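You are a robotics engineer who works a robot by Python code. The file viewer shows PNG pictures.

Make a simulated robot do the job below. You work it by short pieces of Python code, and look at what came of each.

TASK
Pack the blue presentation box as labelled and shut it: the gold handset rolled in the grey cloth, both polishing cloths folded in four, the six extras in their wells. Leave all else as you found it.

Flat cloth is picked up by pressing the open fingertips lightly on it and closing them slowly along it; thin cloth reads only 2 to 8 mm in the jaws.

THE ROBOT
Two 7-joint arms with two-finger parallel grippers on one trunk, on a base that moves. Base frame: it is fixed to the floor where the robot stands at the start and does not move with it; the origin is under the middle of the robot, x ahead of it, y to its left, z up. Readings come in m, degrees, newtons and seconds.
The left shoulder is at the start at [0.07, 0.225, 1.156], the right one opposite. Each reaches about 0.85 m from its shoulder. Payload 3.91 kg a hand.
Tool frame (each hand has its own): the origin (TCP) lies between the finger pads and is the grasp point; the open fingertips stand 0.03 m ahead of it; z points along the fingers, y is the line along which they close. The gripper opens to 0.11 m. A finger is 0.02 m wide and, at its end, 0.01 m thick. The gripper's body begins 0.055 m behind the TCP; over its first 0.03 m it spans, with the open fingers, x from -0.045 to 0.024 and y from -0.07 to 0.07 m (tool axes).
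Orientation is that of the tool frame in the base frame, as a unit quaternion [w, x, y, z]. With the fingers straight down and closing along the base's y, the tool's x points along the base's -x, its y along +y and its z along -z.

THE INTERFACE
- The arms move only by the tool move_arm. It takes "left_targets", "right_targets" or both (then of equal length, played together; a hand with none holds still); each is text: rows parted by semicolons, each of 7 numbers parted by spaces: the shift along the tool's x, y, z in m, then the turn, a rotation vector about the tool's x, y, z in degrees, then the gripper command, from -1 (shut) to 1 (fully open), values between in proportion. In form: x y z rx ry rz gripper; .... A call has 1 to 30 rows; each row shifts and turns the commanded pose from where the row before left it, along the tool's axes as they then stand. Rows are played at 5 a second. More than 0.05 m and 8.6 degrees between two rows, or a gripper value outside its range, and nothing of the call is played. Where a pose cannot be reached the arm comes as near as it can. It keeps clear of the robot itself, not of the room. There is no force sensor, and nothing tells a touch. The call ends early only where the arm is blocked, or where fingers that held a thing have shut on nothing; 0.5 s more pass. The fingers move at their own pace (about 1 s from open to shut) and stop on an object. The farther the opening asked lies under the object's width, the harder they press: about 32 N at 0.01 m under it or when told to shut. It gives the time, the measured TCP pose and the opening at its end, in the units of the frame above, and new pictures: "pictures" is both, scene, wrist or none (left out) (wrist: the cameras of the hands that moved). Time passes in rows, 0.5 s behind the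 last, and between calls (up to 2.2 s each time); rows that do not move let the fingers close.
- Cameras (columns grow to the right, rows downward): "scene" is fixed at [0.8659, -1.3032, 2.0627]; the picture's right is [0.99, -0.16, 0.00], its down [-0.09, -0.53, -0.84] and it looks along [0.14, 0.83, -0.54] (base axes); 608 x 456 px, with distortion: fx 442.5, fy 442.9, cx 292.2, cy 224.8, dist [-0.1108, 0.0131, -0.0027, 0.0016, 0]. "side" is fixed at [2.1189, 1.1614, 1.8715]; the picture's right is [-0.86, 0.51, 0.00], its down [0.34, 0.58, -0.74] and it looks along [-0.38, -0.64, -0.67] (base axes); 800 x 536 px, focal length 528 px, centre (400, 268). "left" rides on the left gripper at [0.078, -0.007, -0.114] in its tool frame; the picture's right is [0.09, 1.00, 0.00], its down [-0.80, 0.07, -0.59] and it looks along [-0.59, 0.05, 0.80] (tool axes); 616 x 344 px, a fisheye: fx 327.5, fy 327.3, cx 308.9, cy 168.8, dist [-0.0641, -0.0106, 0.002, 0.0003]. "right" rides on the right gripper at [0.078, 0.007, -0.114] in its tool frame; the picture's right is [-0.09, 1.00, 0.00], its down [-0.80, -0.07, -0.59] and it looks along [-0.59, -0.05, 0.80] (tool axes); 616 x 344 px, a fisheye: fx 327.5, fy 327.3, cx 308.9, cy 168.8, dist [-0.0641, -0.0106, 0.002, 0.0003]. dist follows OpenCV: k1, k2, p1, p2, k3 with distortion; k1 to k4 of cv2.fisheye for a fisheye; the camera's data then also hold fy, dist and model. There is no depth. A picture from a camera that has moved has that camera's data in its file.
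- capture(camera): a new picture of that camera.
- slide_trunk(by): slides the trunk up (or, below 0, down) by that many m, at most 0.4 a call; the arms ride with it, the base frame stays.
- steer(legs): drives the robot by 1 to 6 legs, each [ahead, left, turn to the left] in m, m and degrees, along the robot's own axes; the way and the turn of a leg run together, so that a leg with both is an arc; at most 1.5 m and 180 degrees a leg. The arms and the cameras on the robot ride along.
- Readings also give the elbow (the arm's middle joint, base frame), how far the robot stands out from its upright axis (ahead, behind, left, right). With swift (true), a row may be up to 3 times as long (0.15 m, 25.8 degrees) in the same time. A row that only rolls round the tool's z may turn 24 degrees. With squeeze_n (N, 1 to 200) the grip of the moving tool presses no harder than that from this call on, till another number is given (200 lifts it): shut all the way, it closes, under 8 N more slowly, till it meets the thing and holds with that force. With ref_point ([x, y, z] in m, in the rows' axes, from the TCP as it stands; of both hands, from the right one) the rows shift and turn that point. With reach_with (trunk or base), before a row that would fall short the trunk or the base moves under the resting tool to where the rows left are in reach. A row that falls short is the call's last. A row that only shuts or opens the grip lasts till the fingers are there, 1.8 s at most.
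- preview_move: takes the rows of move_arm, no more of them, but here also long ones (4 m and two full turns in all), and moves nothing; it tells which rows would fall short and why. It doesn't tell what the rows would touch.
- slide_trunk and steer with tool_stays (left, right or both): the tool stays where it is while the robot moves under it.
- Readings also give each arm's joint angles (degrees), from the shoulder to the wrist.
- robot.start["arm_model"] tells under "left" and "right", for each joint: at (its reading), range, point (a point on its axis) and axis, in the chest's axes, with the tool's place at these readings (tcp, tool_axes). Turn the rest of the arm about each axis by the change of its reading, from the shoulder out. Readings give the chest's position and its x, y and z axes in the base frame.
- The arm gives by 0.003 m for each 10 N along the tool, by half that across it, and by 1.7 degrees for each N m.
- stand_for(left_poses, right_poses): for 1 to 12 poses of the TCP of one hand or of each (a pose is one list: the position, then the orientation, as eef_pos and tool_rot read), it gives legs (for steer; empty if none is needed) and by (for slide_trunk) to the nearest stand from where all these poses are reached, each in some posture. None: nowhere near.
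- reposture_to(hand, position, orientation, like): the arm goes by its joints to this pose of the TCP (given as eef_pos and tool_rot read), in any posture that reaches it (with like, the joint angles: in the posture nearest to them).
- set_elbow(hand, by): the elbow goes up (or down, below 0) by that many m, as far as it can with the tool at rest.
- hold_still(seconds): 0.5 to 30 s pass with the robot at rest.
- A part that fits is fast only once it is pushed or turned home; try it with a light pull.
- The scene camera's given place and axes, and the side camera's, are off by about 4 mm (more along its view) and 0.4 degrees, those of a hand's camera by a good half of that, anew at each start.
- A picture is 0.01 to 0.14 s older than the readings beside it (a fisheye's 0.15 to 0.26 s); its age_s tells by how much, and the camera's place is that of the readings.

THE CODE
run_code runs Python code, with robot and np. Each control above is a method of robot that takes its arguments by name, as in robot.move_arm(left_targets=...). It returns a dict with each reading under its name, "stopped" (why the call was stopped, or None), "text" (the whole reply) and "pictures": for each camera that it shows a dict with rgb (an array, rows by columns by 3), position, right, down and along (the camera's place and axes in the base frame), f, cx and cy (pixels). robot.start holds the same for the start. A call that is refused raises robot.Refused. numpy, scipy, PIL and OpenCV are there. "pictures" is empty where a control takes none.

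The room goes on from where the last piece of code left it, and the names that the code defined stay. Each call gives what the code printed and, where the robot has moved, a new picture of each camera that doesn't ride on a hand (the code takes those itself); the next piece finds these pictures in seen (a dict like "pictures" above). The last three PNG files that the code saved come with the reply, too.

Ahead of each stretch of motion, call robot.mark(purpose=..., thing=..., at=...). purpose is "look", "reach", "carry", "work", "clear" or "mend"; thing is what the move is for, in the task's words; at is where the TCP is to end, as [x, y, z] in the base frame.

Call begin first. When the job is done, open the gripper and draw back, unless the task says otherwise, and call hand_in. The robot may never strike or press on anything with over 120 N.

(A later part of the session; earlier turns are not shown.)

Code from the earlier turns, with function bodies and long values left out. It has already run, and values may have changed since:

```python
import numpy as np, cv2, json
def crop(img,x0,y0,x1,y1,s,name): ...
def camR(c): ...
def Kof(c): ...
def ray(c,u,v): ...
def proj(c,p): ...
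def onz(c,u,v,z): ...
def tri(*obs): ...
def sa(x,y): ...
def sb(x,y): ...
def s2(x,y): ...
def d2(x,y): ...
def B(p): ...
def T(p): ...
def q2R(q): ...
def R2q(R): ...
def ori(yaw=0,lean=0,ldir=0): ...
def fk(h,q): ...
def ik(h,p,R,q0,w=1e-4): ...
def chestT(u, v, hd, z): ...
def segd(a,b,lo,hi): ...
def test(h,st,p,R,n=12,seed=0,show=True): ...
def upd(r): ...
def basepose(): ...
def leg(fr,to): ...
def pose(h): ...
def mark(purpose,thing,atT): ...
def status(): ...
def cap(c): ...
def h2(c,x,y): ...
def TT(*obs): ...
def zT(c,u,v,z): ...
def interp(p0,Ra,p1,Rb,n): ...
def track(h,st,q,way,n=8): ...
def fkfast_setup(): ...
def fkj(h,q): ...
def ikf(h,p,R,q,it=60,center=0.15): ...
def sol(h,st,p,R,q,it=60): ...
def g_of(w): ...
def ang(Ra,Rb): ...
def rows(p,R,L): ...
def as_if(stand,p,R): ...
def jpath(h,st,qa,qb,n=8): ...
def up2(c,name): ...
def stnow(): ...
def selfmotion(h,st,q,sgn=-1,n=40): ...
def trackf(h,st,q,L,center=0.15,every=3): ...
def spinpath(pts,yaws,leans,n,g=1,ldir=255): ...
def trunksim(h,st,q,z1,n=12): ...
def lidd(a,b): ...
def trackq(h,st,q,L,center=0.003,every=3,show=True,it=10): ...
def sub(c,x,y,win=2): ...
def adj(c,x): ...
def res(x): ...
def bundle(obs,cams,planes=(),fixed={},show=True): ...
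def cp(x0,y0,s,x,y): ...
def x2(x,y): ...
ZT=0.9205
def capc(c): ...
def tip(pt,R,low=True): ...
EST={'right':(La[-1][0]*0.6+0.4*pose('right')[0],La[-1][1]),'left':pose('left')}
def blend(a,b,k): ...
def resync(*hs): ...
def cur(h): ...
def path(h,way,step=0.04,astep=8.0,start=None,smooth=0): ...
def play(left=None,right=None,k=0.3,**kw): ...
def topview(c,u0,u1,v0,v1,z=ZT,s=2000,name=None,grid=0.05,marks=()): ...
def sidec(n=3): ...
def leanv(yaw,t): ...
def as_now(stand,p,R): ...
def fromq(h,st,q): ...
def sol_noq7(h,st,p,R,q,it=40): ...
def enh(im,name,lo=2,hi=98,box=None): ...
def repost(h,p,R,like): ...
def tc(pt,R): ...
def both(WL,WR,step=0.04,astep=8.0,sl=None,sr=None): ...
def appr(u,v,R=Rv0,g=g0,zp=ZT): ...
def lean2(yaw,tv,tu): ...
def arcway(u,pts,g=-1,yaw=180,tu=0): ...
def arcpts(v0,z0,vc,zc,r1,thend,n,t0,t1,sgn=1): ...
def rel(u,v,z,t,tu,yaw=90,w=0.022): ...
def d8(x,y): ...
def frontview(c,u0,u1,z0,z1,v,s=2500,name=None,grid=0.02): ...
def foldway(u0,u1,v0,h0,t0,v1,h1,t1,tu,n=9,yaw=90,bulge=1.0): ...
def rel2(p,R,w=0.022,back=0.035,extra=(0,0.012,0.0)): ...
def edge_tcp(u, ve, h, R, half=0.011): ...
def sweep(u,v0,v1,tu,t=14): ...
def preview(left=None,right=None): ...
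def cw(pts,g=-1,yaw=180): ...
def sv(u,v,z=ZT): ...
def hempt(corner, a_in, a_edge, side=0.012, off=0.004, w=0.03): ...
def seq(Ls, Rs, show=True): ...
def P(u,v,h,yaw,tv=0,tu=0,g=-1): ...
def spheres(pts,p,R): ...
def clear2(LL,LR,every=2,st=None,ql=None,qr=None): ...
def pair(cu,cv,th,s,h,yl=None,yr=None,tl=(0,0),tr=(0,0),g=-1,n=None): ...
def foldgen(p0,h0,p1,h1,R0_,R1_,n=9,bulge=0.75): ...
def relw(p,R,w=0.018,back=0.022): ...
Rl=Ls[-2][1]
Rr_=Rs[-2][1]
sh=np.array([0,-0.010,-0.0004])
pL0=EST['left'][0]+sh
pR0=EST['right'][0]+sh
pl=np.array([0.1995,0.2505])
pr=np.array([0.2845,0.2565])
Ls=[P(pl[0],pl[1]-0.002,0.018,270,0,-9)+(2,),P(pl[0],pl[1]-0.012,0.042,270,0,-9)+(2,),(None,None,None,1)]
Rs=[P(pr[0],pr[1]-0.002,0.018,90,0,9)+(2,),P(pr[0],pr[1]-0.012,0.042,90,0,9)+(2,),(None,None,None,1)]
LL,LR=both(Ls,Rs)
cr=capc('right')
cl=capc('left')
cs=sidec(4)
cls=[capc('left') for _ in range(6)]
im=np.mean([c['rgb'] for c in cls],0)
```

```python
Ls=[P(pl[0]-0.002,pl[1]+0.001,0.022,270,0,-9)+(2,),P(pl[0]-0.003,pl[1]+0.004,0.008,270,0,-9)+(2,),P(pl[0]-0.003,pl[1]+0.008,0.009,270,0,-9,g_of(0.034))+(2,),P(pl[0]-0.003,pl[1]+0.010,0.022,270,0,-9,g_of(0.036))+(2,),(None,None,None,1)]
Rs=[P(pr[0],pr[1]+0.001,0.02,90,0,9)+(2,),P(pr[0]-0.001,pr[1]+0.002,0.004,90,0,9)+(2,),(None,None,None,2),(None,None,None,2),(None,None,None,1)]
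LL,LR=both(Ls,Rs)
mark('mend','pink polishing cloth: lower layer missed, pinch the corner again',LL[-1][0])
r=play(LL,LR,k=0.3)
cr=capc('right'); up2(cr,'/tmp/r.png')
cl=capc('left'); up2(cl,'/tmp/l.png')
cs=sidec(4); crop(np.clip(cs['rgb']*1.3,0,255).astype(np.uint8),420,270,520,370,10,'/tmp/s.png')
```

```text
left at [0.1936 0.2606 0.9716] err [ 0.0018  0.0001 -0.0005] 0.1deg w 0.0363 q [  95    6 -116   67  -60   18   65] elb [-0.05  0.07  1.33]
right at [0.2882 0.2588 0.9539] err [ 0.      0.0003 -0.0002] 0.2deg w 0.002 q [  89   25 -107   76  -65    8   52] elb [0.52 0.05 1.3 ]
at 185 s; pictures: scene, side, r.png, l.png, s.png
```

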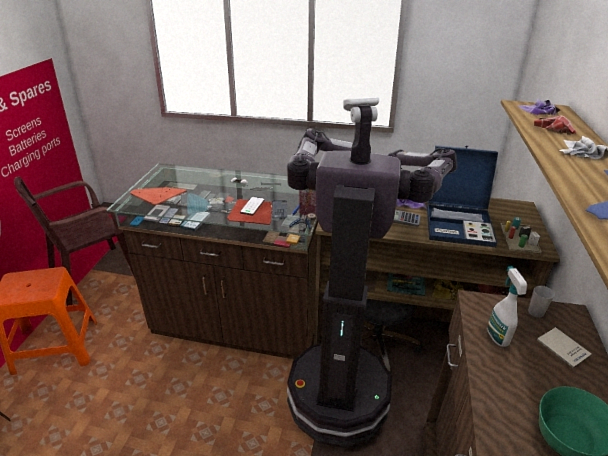

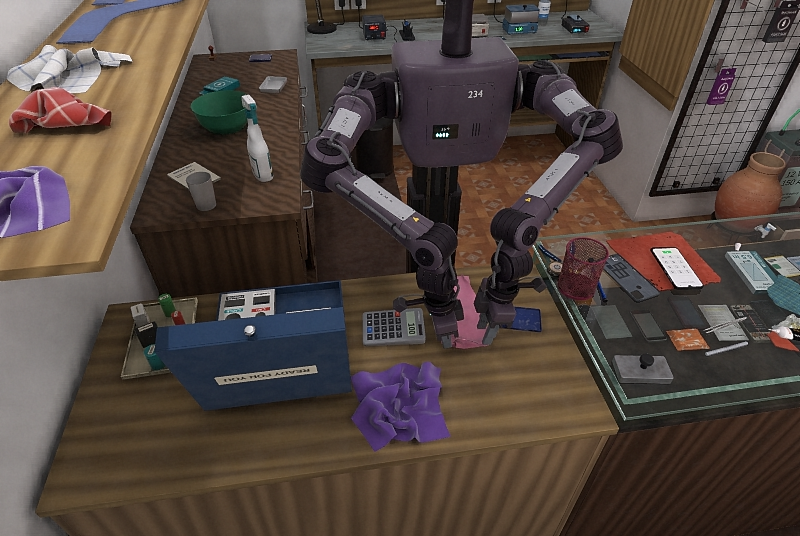

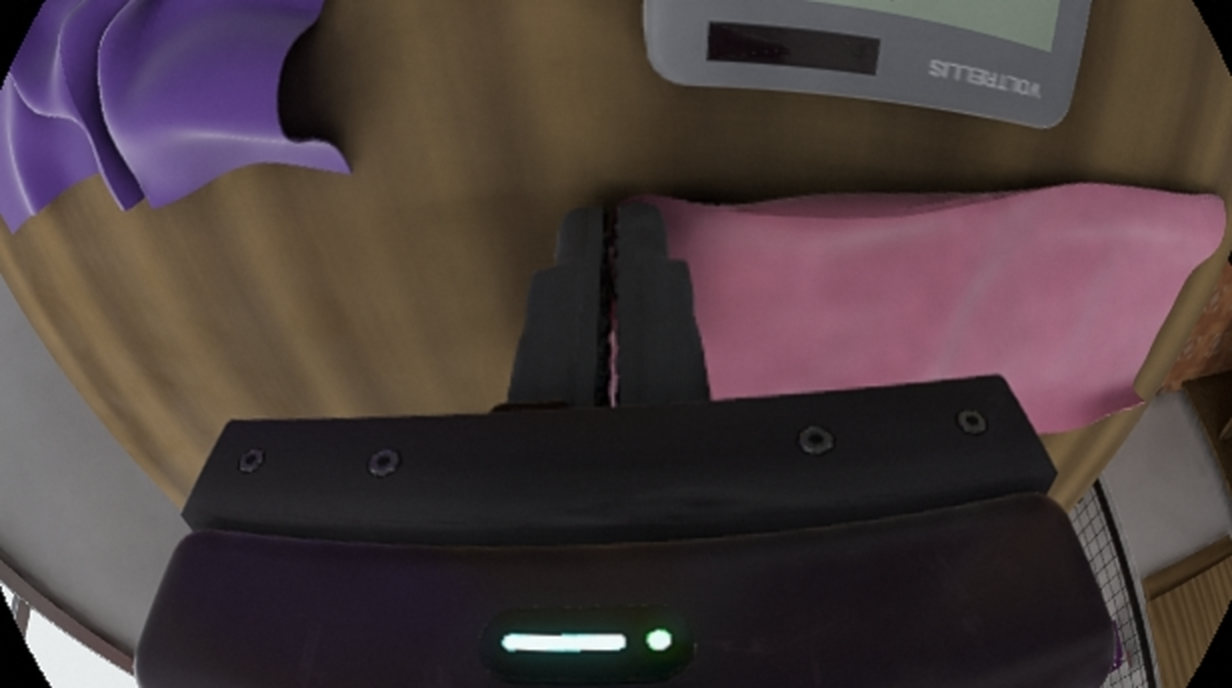

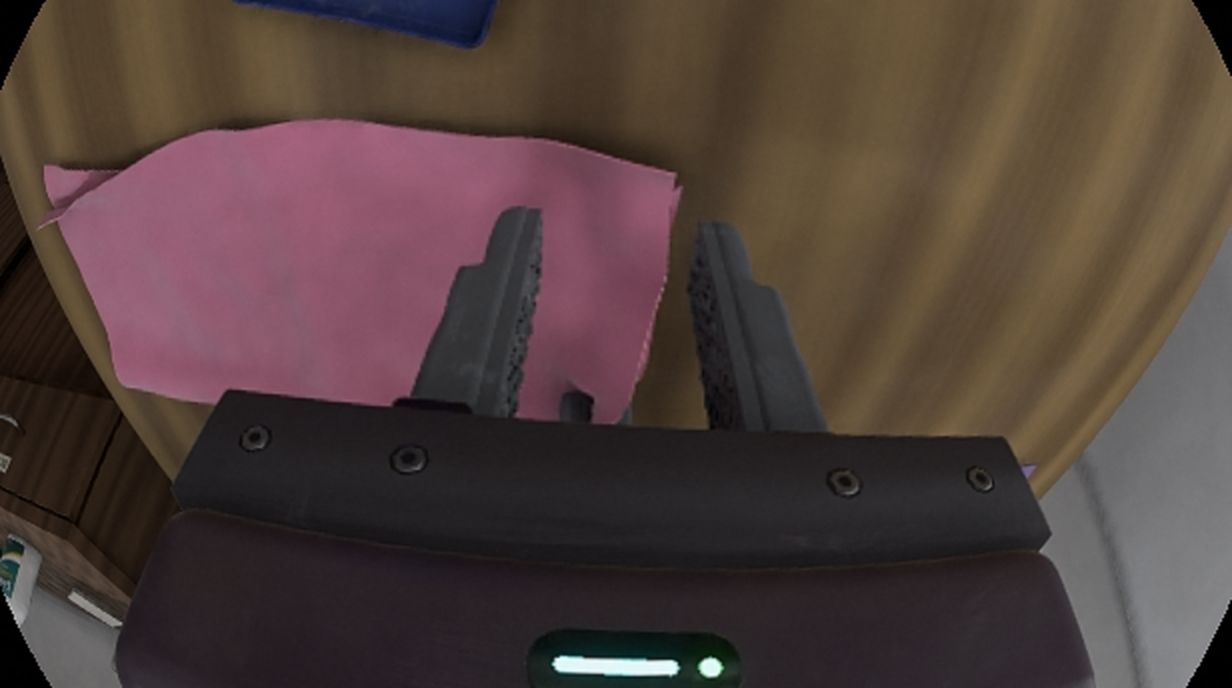

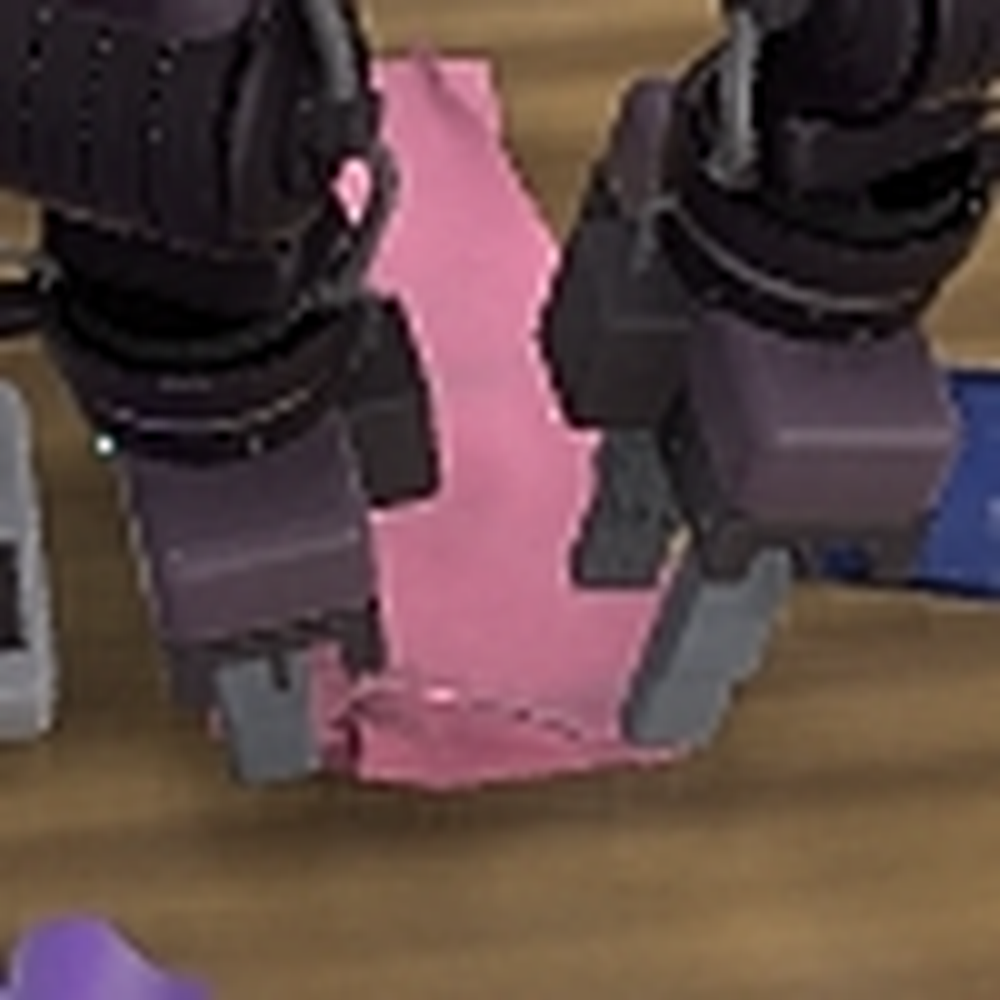

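```python
for z in (0.001,0.005):
    print([zT(*h2(cl,x,y),ZT+z)[:2].round(4) for x,y in [(677,173),(682,187),(671,240),(660,300),(648,350)]])
print([zT(cs,*cp(420,270,10,x,y),ZT+0.001)[:2].round(4) for x,y in [(690,750),(600,772),(520,783),(440,792)]])
cls=[capc('left') for _ in range(4)]; im=np.mean([c['rgb'] for c in cls],0)
crop(np.clip((im-20)*1.6,0,255).astype(np.uint8),250,55,380,215,6,'/tmp/l.png')
```

```text
[array([0.1864, 0.2741]), array([0.1907, 0.276 ]), array([0.2091, 0.2754]), array([0.2326, 0.2751]), array([0.2553, 0.2739])]
[array([0.184 , 0.2736]), array([0.1882, 0.2754]), array([0.2061, 0.2748]), array([0.229 , 0.2745]), array([0.2512, 0.2734])]
[array([0.1887, 0.2707]), array([0.2109, 0.2742]), array([0.2298, 0.2748]), array([0.2486, 0.2748])]
at 185 s; pictures: l.png
```

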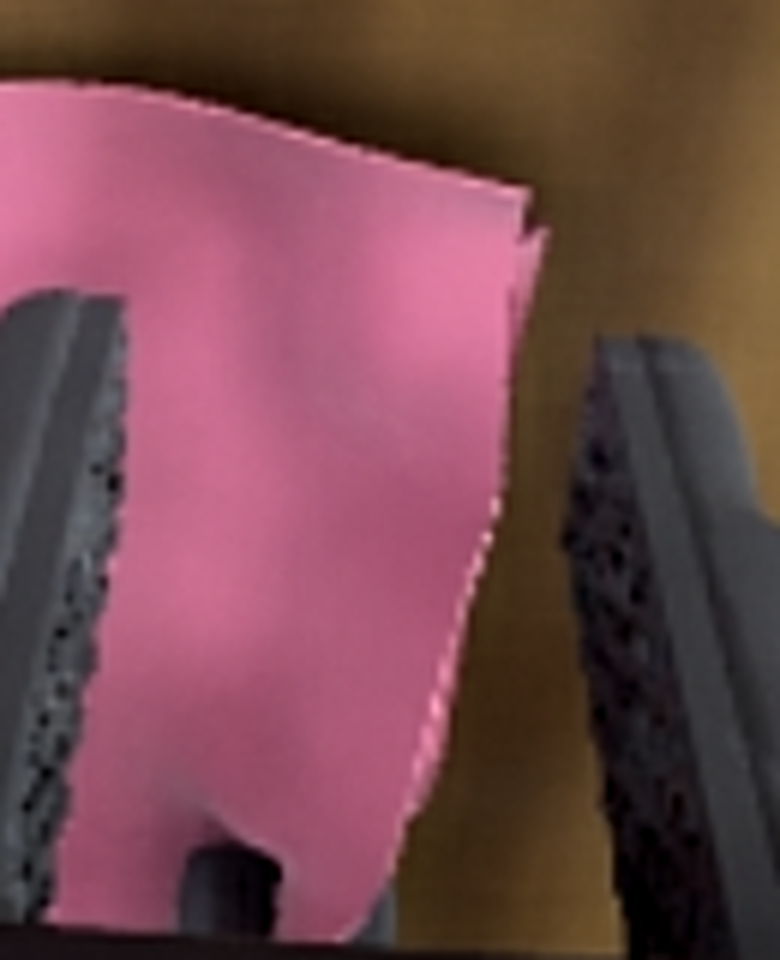

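```python
g=g_of(0.035); pl=np.array([0.199,0.2615]); Rl=lean2(270,0,-6); Rr_=lean2(90,0,13); pr=np.array([0.2835,0.2585])
Ls=[P(*pl,0.0008,270,0,-6,g)+(3,),(None,None,None,1)]
Rs=[P(*pr,0.0042,90,0,13)+(3,),(None,None,None,1)]
LL,LR=both(Ls,Rs); clear2(LL,LR,every=0)
mark('reach','pink polishing cloth: open corner of the strip',LL[-1][0])
r=play(LL,LR,k=0)
cl=capc('left'); up2(cl,'/tmp/l0.png')
pL0=EST['left'][0]+[0,-0.011,0]
LL=path('left',[(pL0,Rl,-1,6),(pL0,Rl,-1,2)])
mark('work','pink polishing cloth: pinch both layers at the corner',pL0)
r=play(LL,k=0)
cl=capc('left'); up2(cl,'/tmp/l.png')
```

```text
min gap 0.021
left at [0.1967 0.2615 0.9525] err [ 0.0008 -0.      0.0014] 0.4deg w 0.0363 q [  93    2 -118   62  -61   18   64] elb [-0.03  0.07  1.32]
right at [0.2903 0.2578 0.9538] err [ 0.     -0.0007 -0.0001] 0.3deg w 0.002 q [  88   28 -106   77  -62   10   51] elb [0.53 0.05 1.3 ]
left at [0.1966 0.2509 0.9525] err [0.0008 0.0004 0.0014] 0.2deg w 0.0101 q [  93    3 -117   66  -61   16   66] elb [-0.04  0.07  1.32]
at 188 s; pictures: scene, side, l0.png, l.png
```

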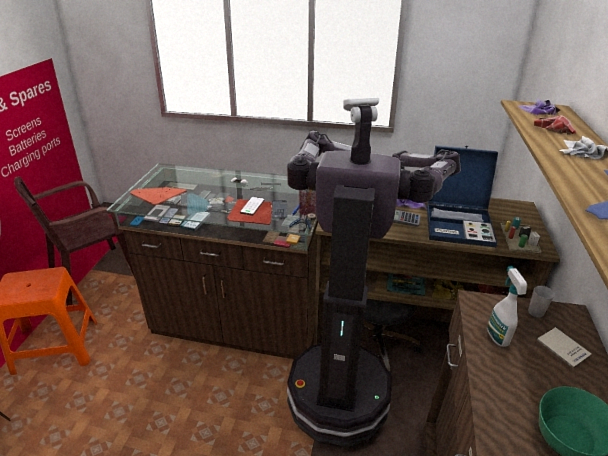

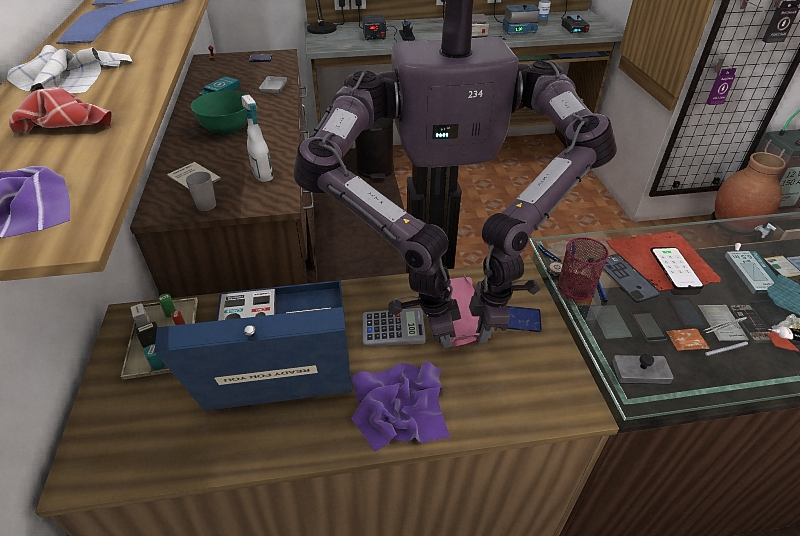

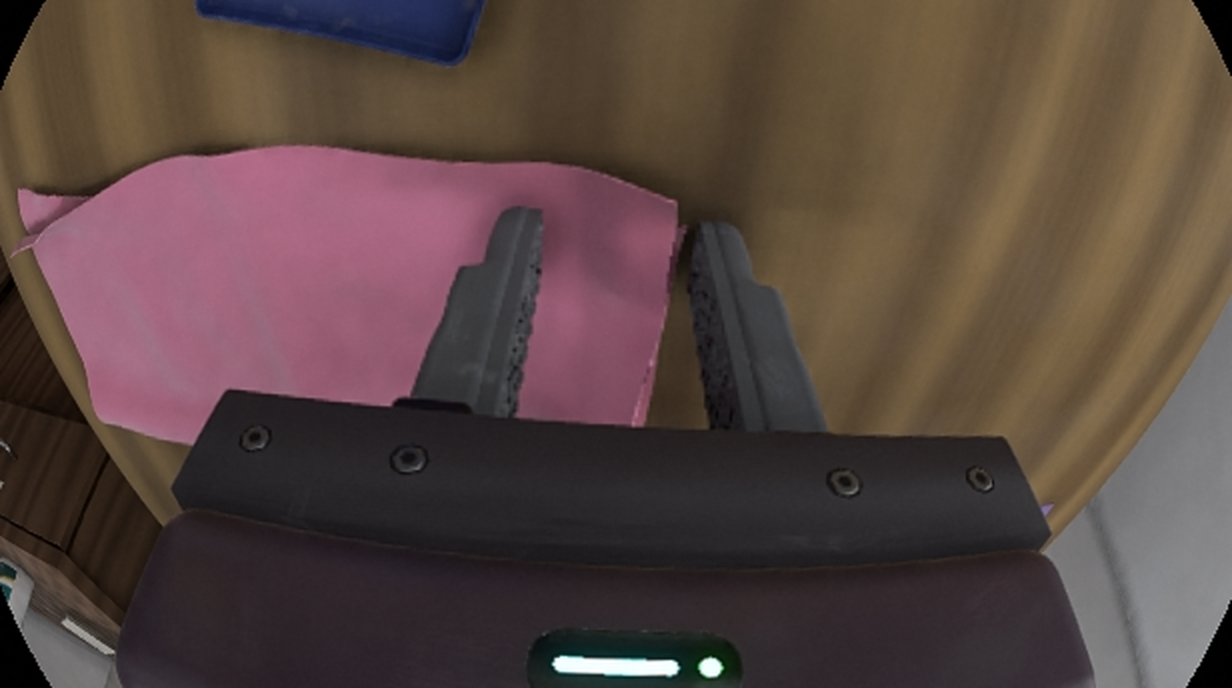

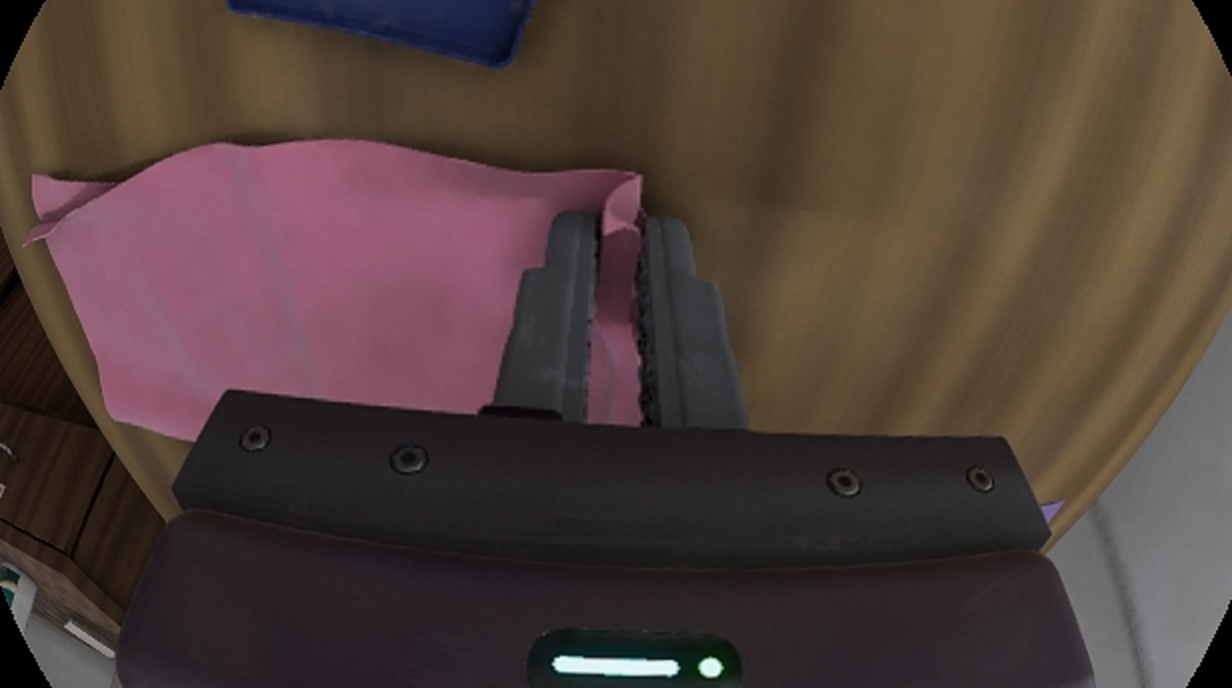

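```python
pl=np.array([0.1995,0.2505])
Ls=[P(pl[0],pl[1]-0.004,0.024,270,0,-6)+(3,),(None,None,None,1)]
Rs=[P(pr[0],pr[1]-0.002,0.012,90,0,13)+(3,),(None,None,None,1)]
LL,LR=both(Ls,Rs)
mark('work','pink polishing cloth: second fold',tc([0.2,0.06,ZT+0.01],Rl))
r=play(LL,LR,k=0.3)
cl=capc('left'); up2(cl,'/tmp/l.png')
cs=sidec(4); crop(np.clip(cs['rgb']*1.3,0,255).astype(np.uint8),420,270,520,370,10,'/tmp/s.png')
```

```text
left at [0.1963 0.2465 0.9747] err [-0.0001 -0.      0.0004] 0.1deg w 0.0101 q [  95    5 -115   69  -63   16   67] elb [-0.05  0.07  1.33]
right at [0.2898 0.256  0.9615] err [-0.0004 -0.0005 -0.0002] 0.3deg w 0.002 q [  88   29 -106   78  -63   10   51] elb [0.54 0.05 1.3 ]
at 190 s; pictures: scene, side, l.png, s.png
```

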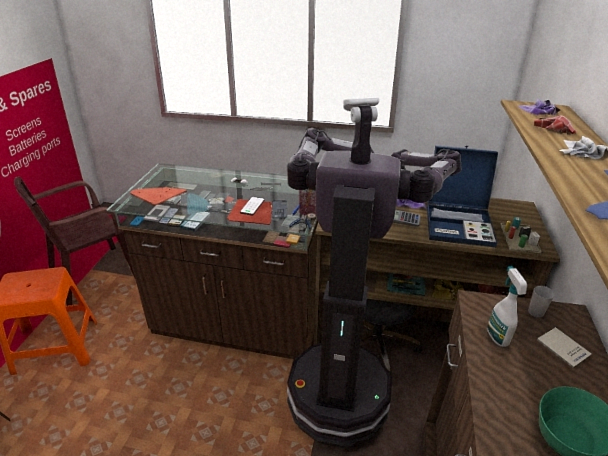

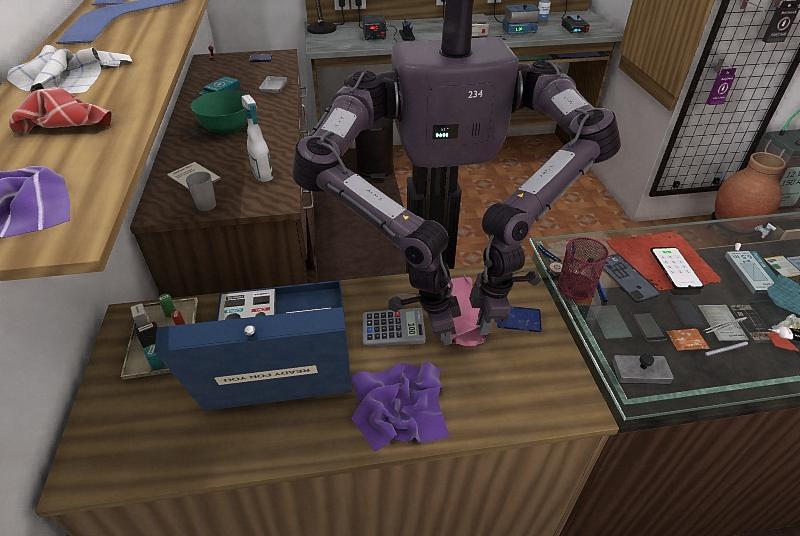

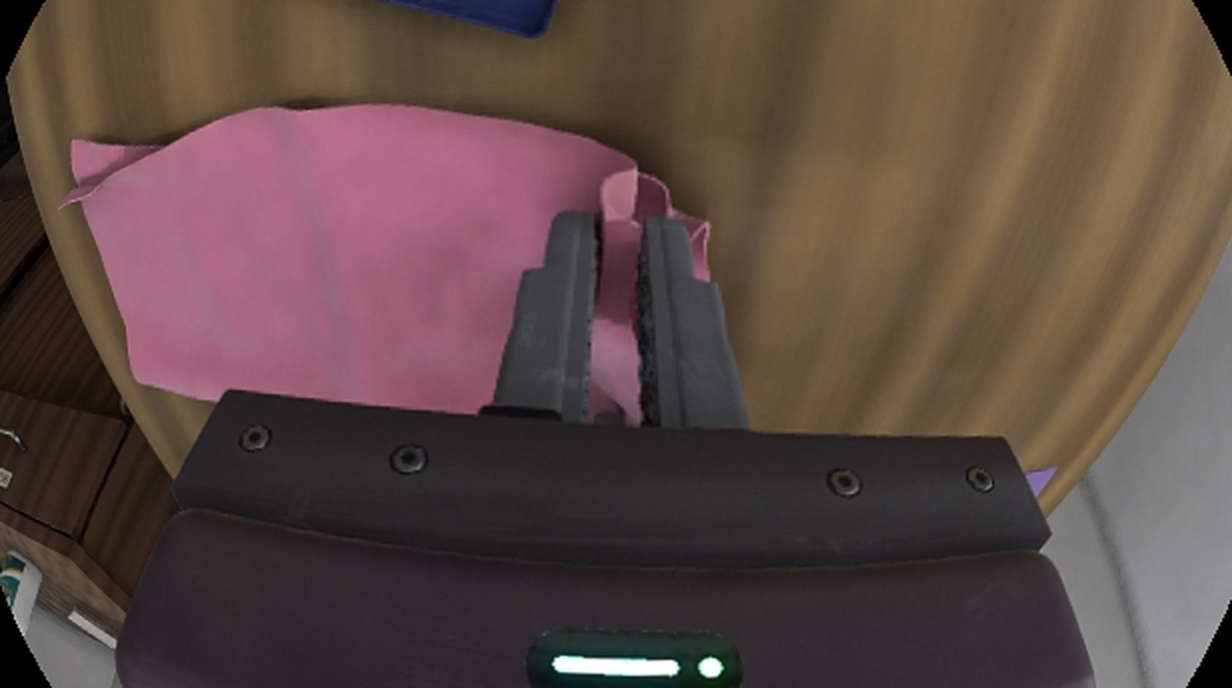

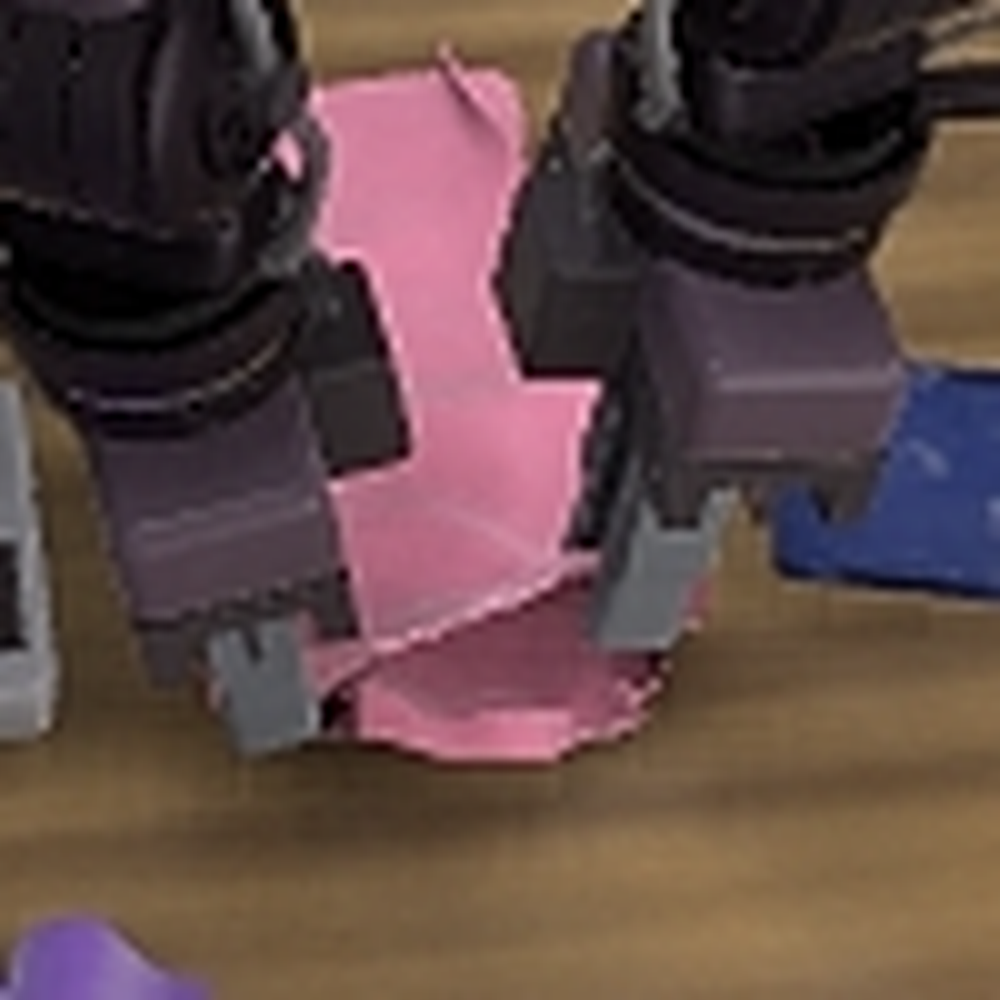

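```python
print(TT(h2(cl,709,224),(cs,*cp(420,270,10,660,690))), zT(cs,*cp(420,270,10,500,762),ZT+0.001), zT(cs,*cp(420,270,10,500,710),ZT+0.012))
Ls=[P(pl[0]+0.001,pl[1]+0.005,0.020,270,0,-6)+(1,),P(pl[0]+0.002,pl[1]+0.009,0.009,270,0,-6)+(2,),P(pl[0]+0.002,pl[1]+0.012,0.010,270,0,-6,g_of(0.034))+(2,),P(pl[0]+0.002,pl[1]+0.013,0.020,270,0,-6,g_of(0.036))+(1,),(None,None,None,1)]
Rs=[P(pr[0],pr[1]+0.001,0.008,90,0,13)+(1,),P(pr[0],pr[1]+0.001,0.0042,90,0,13)+(2,),(None,None,None,2),(None,None,None,1),(None,None,None,1)]
LL,LR=both(Ls,Rs)
mark('mend','pink polishing cloth: lower layer missed, lay the upper over its edge',LL[-1][0])
r=play(LL,LR,k=0.3)
cl=capc('left'); up2(cl,'/tmp/l.png')
cls=[capc('left') for _ in range(4)]; im=np.mean([c['rgb'] for c in cls],0)
crop(np.clip((im-20)*1.6,0,255).astype(np.uint8),250,55,380,215,6,'/tmp/l2.png')
cs=sidec(4); crop(np.clip(cs['rgb']*1.3,0,255).astype(np.uint8),420,270,520,370,10,'/tmp/s.png')
```

```text
(array([0.1952, 0.2674, 0.9382]), [0.0018, 0.0018]) [0.2329 0.2681 0.9215] [0.2324 0.2619 0.9325]
left at [0.1982 0.2633 0.9704] err [-0.0001 -0.0002  0.0001] 0.3deg w 0.0363 q [  95    2 -118   63  -62   19   65] elb [-0.03  0.07  1.33]
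right at [0.2901 0.2589 0.9538] err [-0.0001 -0.0006 -0.0001] 0.3deg w 0.002 q [  88   28 -106   77  -63   10   50] elb [0.53 0.05 1.3 ]
at 192 s; pictures: scene, side, l.png, l2.png, s.png
```

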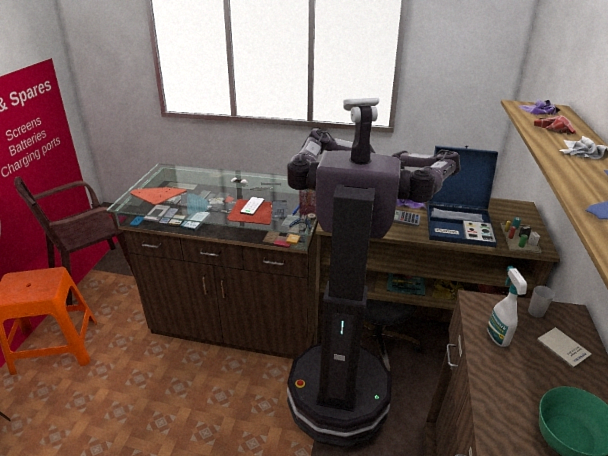

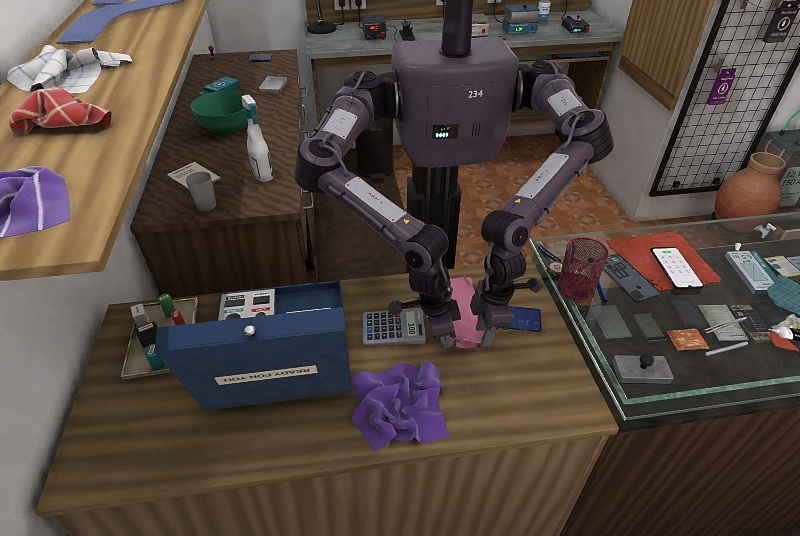

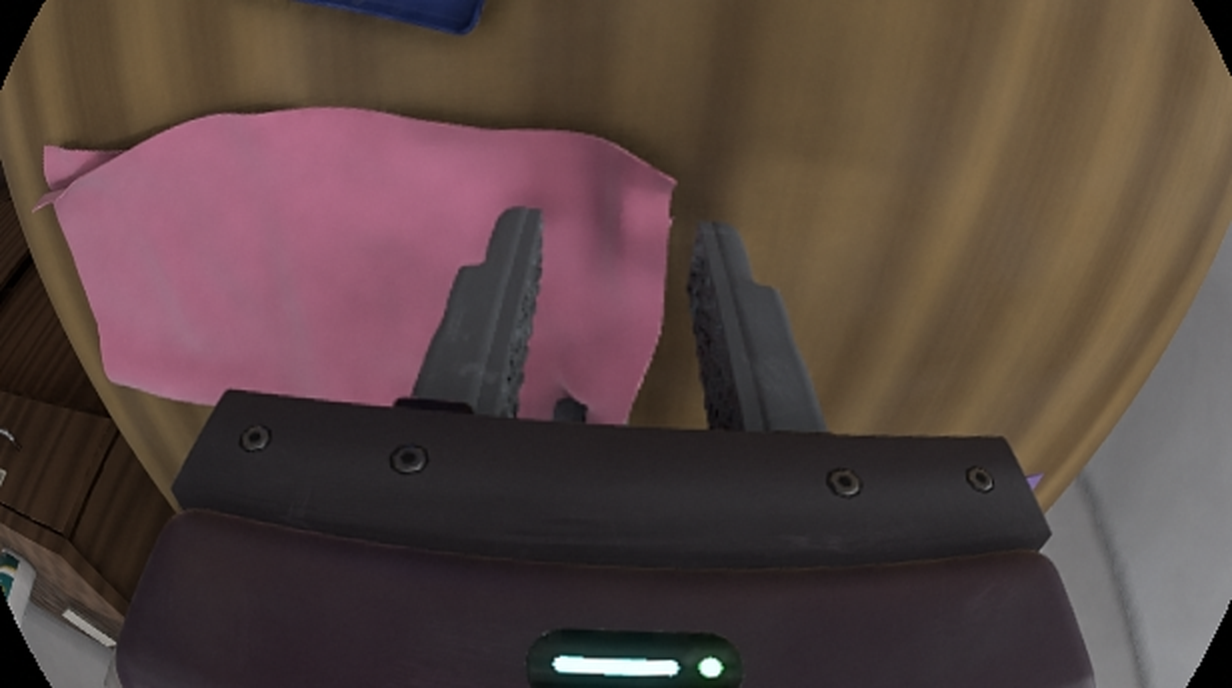

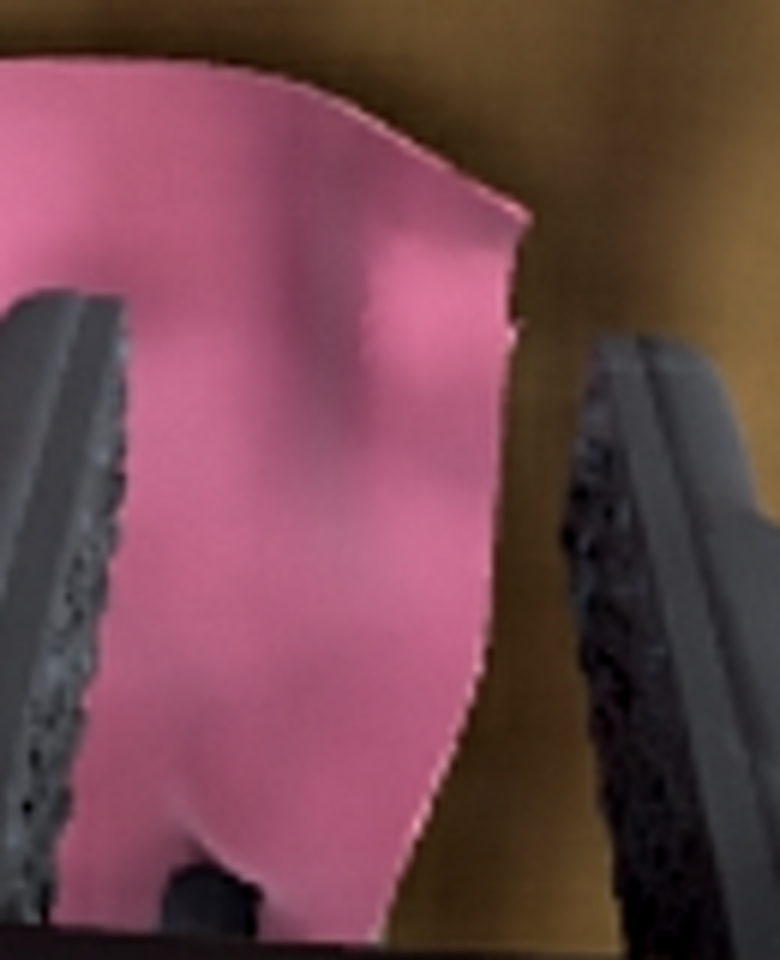

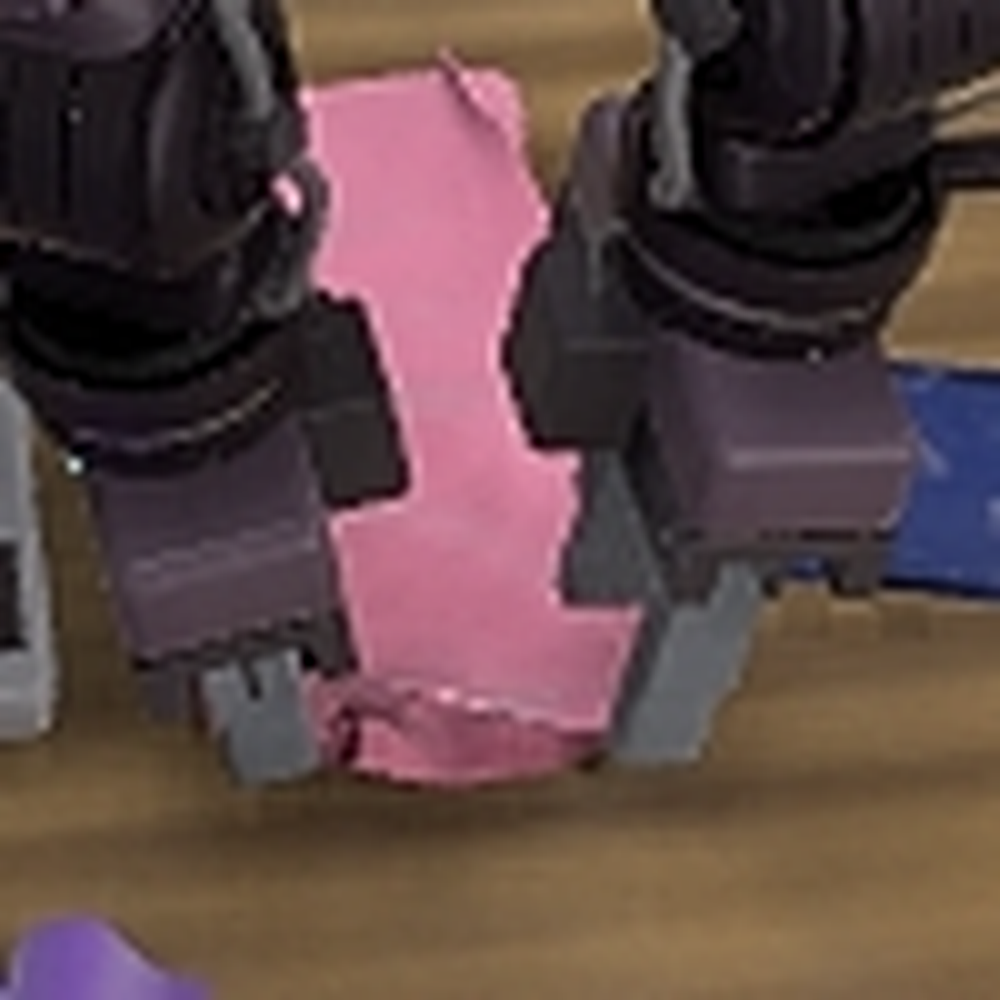

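```python
for nm,(x,y) in dict(Tcorner=(530,215),Btip=(517,325),Tedge=(498,520),Tedge2=(487,640),step=(330,300),side=(300,85)).items():
    print(nm,[zT(cls[0],*cp(250,55,6,x,y),ZT+z)[:2].round(4) for z in (0.001,0.008,0.016)])
for nm,(x,y) in dict(Tedge=(600,728),Tedge2=(450,692),Bedge=(590,768),Bedge2=(480,787)).items():
    print(nm,[zT(cs,*cp(420,270,10,x,y),ZT+z)[:2].round(4) for z in (0.001,0.008,0.016)])
```

```text
Tcorner [array([0.1905, 0.2768]), array([0.1868, 0.2759]), array([0.1825, 0.2749])]
Btip [array([0.2023, 0.2771]), array([0.198 , 0.2762]), array([0.1932, 0.2751])]
Tedge [array([0.2252, 0.2782]), array([0.2199, 0.2772]), array([0.2138, 0.2761])]
Tedge2 [array([0.241, 0.279]), array([0.235, 0.278]), array([0.2281, 0.2769])]
step [array([0.2012, 0.2597]), array([0.197 , 0.2596]), array([0.1922, 0.2594])]
side [array([0.1794, 0.2555]), array([0.1762, 0.2556]), array([0.1725, 0.2556])]
Tedge [array([0.2076, 0.2615]), array([0.2098, 0.2671]), array([0.2122, 0.2735])]
Tedge2 [array([0.2396, 0.2461]), array([0.2415, 0.2518]), array([0.2437, 0.2583])]
Bedge [array([0.2128, 0.2727]), array([0.215 , 0.2782]), array([0.2174, 0.2845])]
Bedge2 [array([0.2392, 0.2747]), array([0.2411, 0.2802]), array([0.2433, 0.2865])]
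at 192 s; pictures: none, as the robot has not moved
```

```python
g=g_of(0.042); pl=np.array([0.206,0.2600]); Rl=lean2(270,0,-6); Rr_=lean2(90,0,17); pr=np.array([0.2835,0.2595])
Ls=[P(*pl,0.018,270,0,-6,g)+(1,),P(*pl,0.0008,270,0,-6,g)+(3,),(None,None,None,1)]
Rs=[P(*pr,0.0048,90,0,17)+(1,),(None,None,None,3),(None,None,None,1)]
LL,LR=both(Ls,Rs); clear2(LL,LR,every=0)
mark('reach','pink polishing cloth: open corner of the strip',LL[-1][0])
r=play(LL,LR,k=0)
cl=capc('left'); up2(cl,'/tmp/l0.png')
cs=sidec(4); crop(np.clip(cs['rgb']*1.3,0,255).astype(np.uint8),420,270,520,370,10,'/tmp/s.png')
```

```text
min gap 0.021
left at [0.203  0.2603 0.9523] err [0.0002 0.0003 0.0012] 0.4deg w 0.0421 q [  93    0 -118   61  -61   18   65] elb [-0.03  0.07  1.32]
right at [0.2924 0.2596 0.954 ] err [0.0002 0.0001 0.    ] 0.3deg w 0.002 q [  86   30 -105   77  -61   12   49] elb [0.54 0.04 1.29]
at 193 s; pictures: scene, side, l0.png, s.png
```

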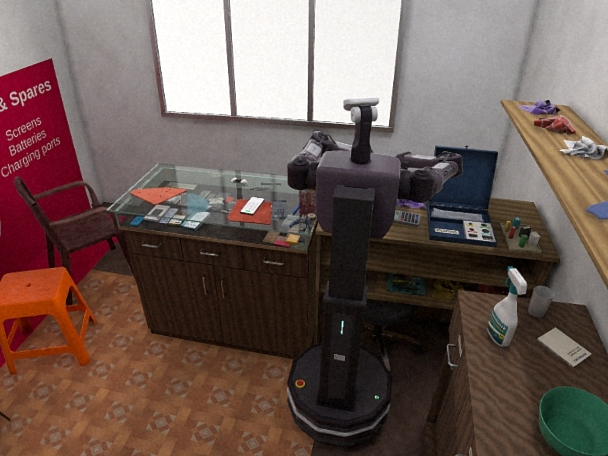

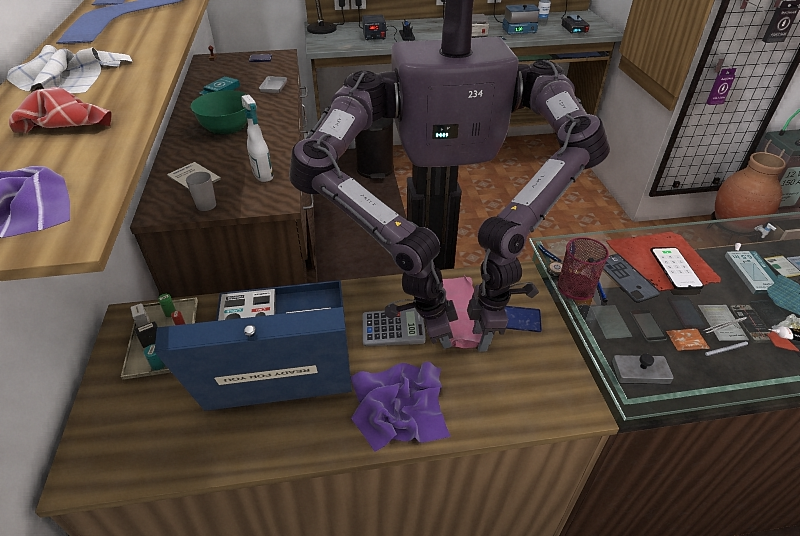

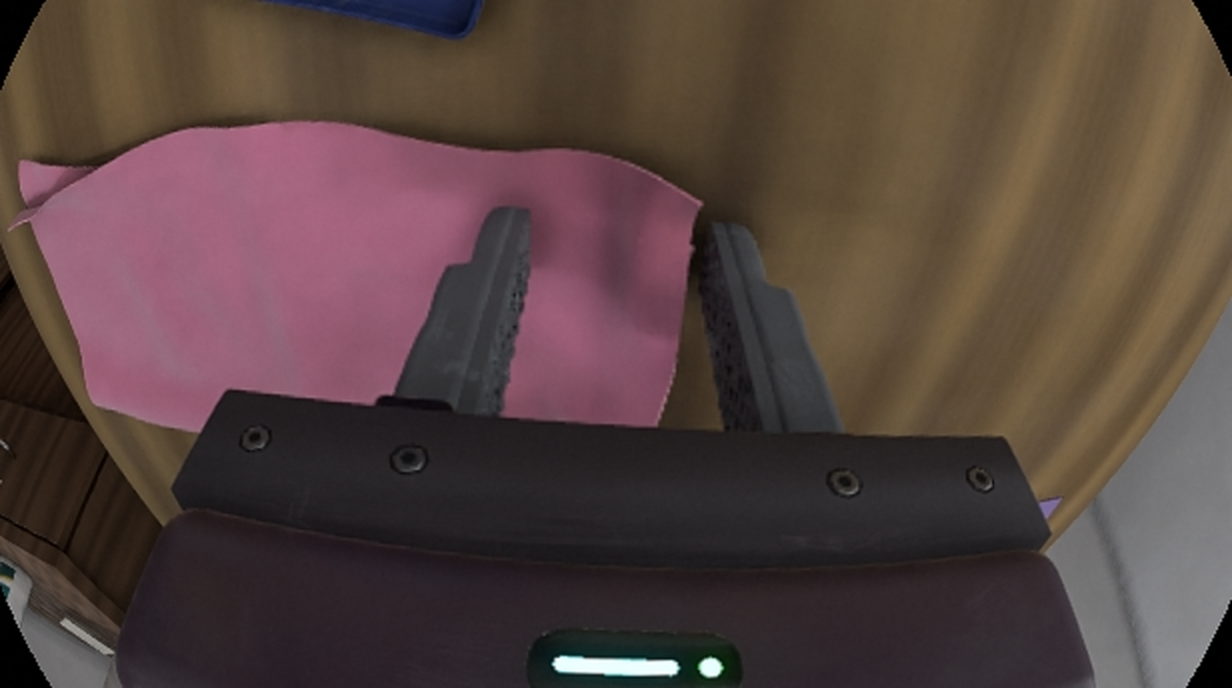

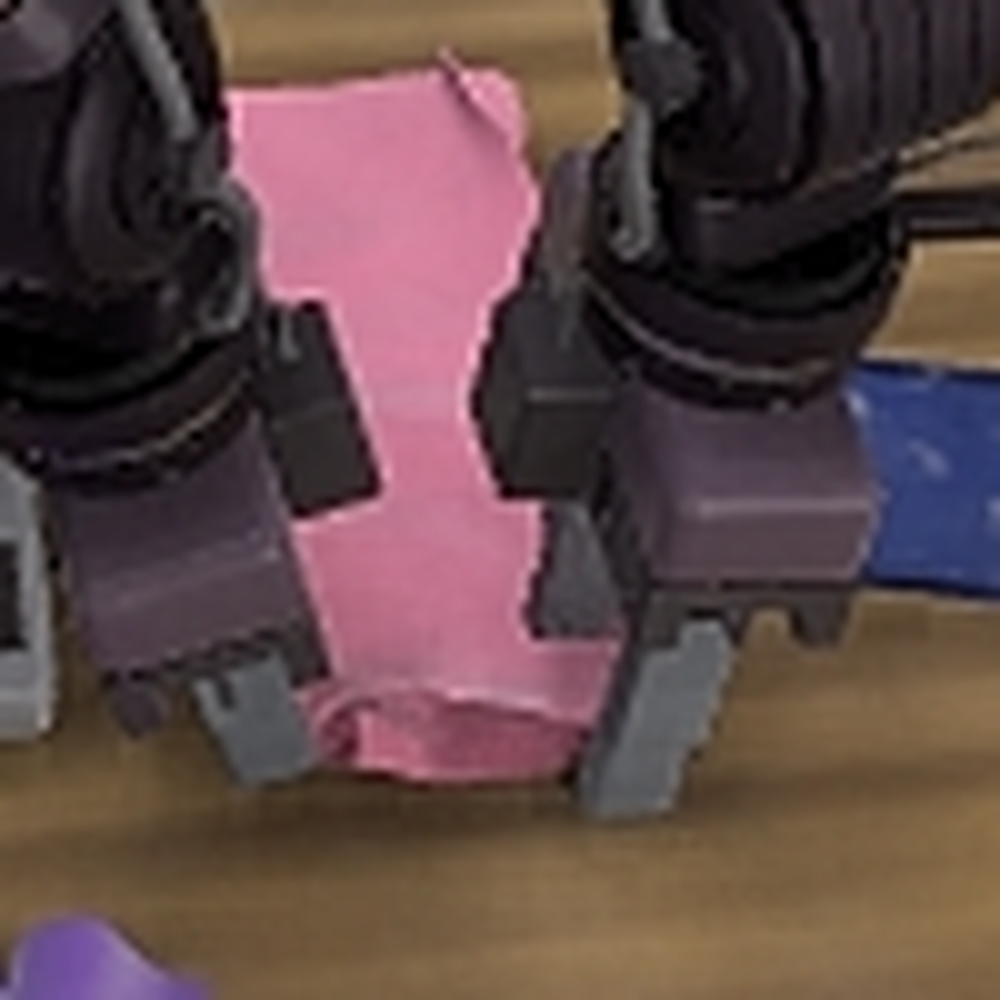

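```python
pL0=EST['left'][0]+[0,-0.013,0]
LL=path('left',[(pL0,Rl,-1,7),(pL0,Rl,-1,2)])
mark('work','pink polishing cloth: pinch both layers at the corner',pL0)
r=play(LL,k=0)
cl=capc('left'); up2(cl,'/tmp/l.png')
cs=sidec(4); crop(np.clip(cs['rgb']*1.3,0,255).astype(np.uint8),420,270,520,370,10,'/tmp/s.png')
```

```text
left at [0.2032 0.2473 0.9524] err [0.0003 0.0003 0.0013] 0.2deg w 0.0027 q [  93    3 -117   66  -60   16   67] elb [-0.04  0.07  1.32]
at 195 s; pictures: scene, side, l.png, s.png
```

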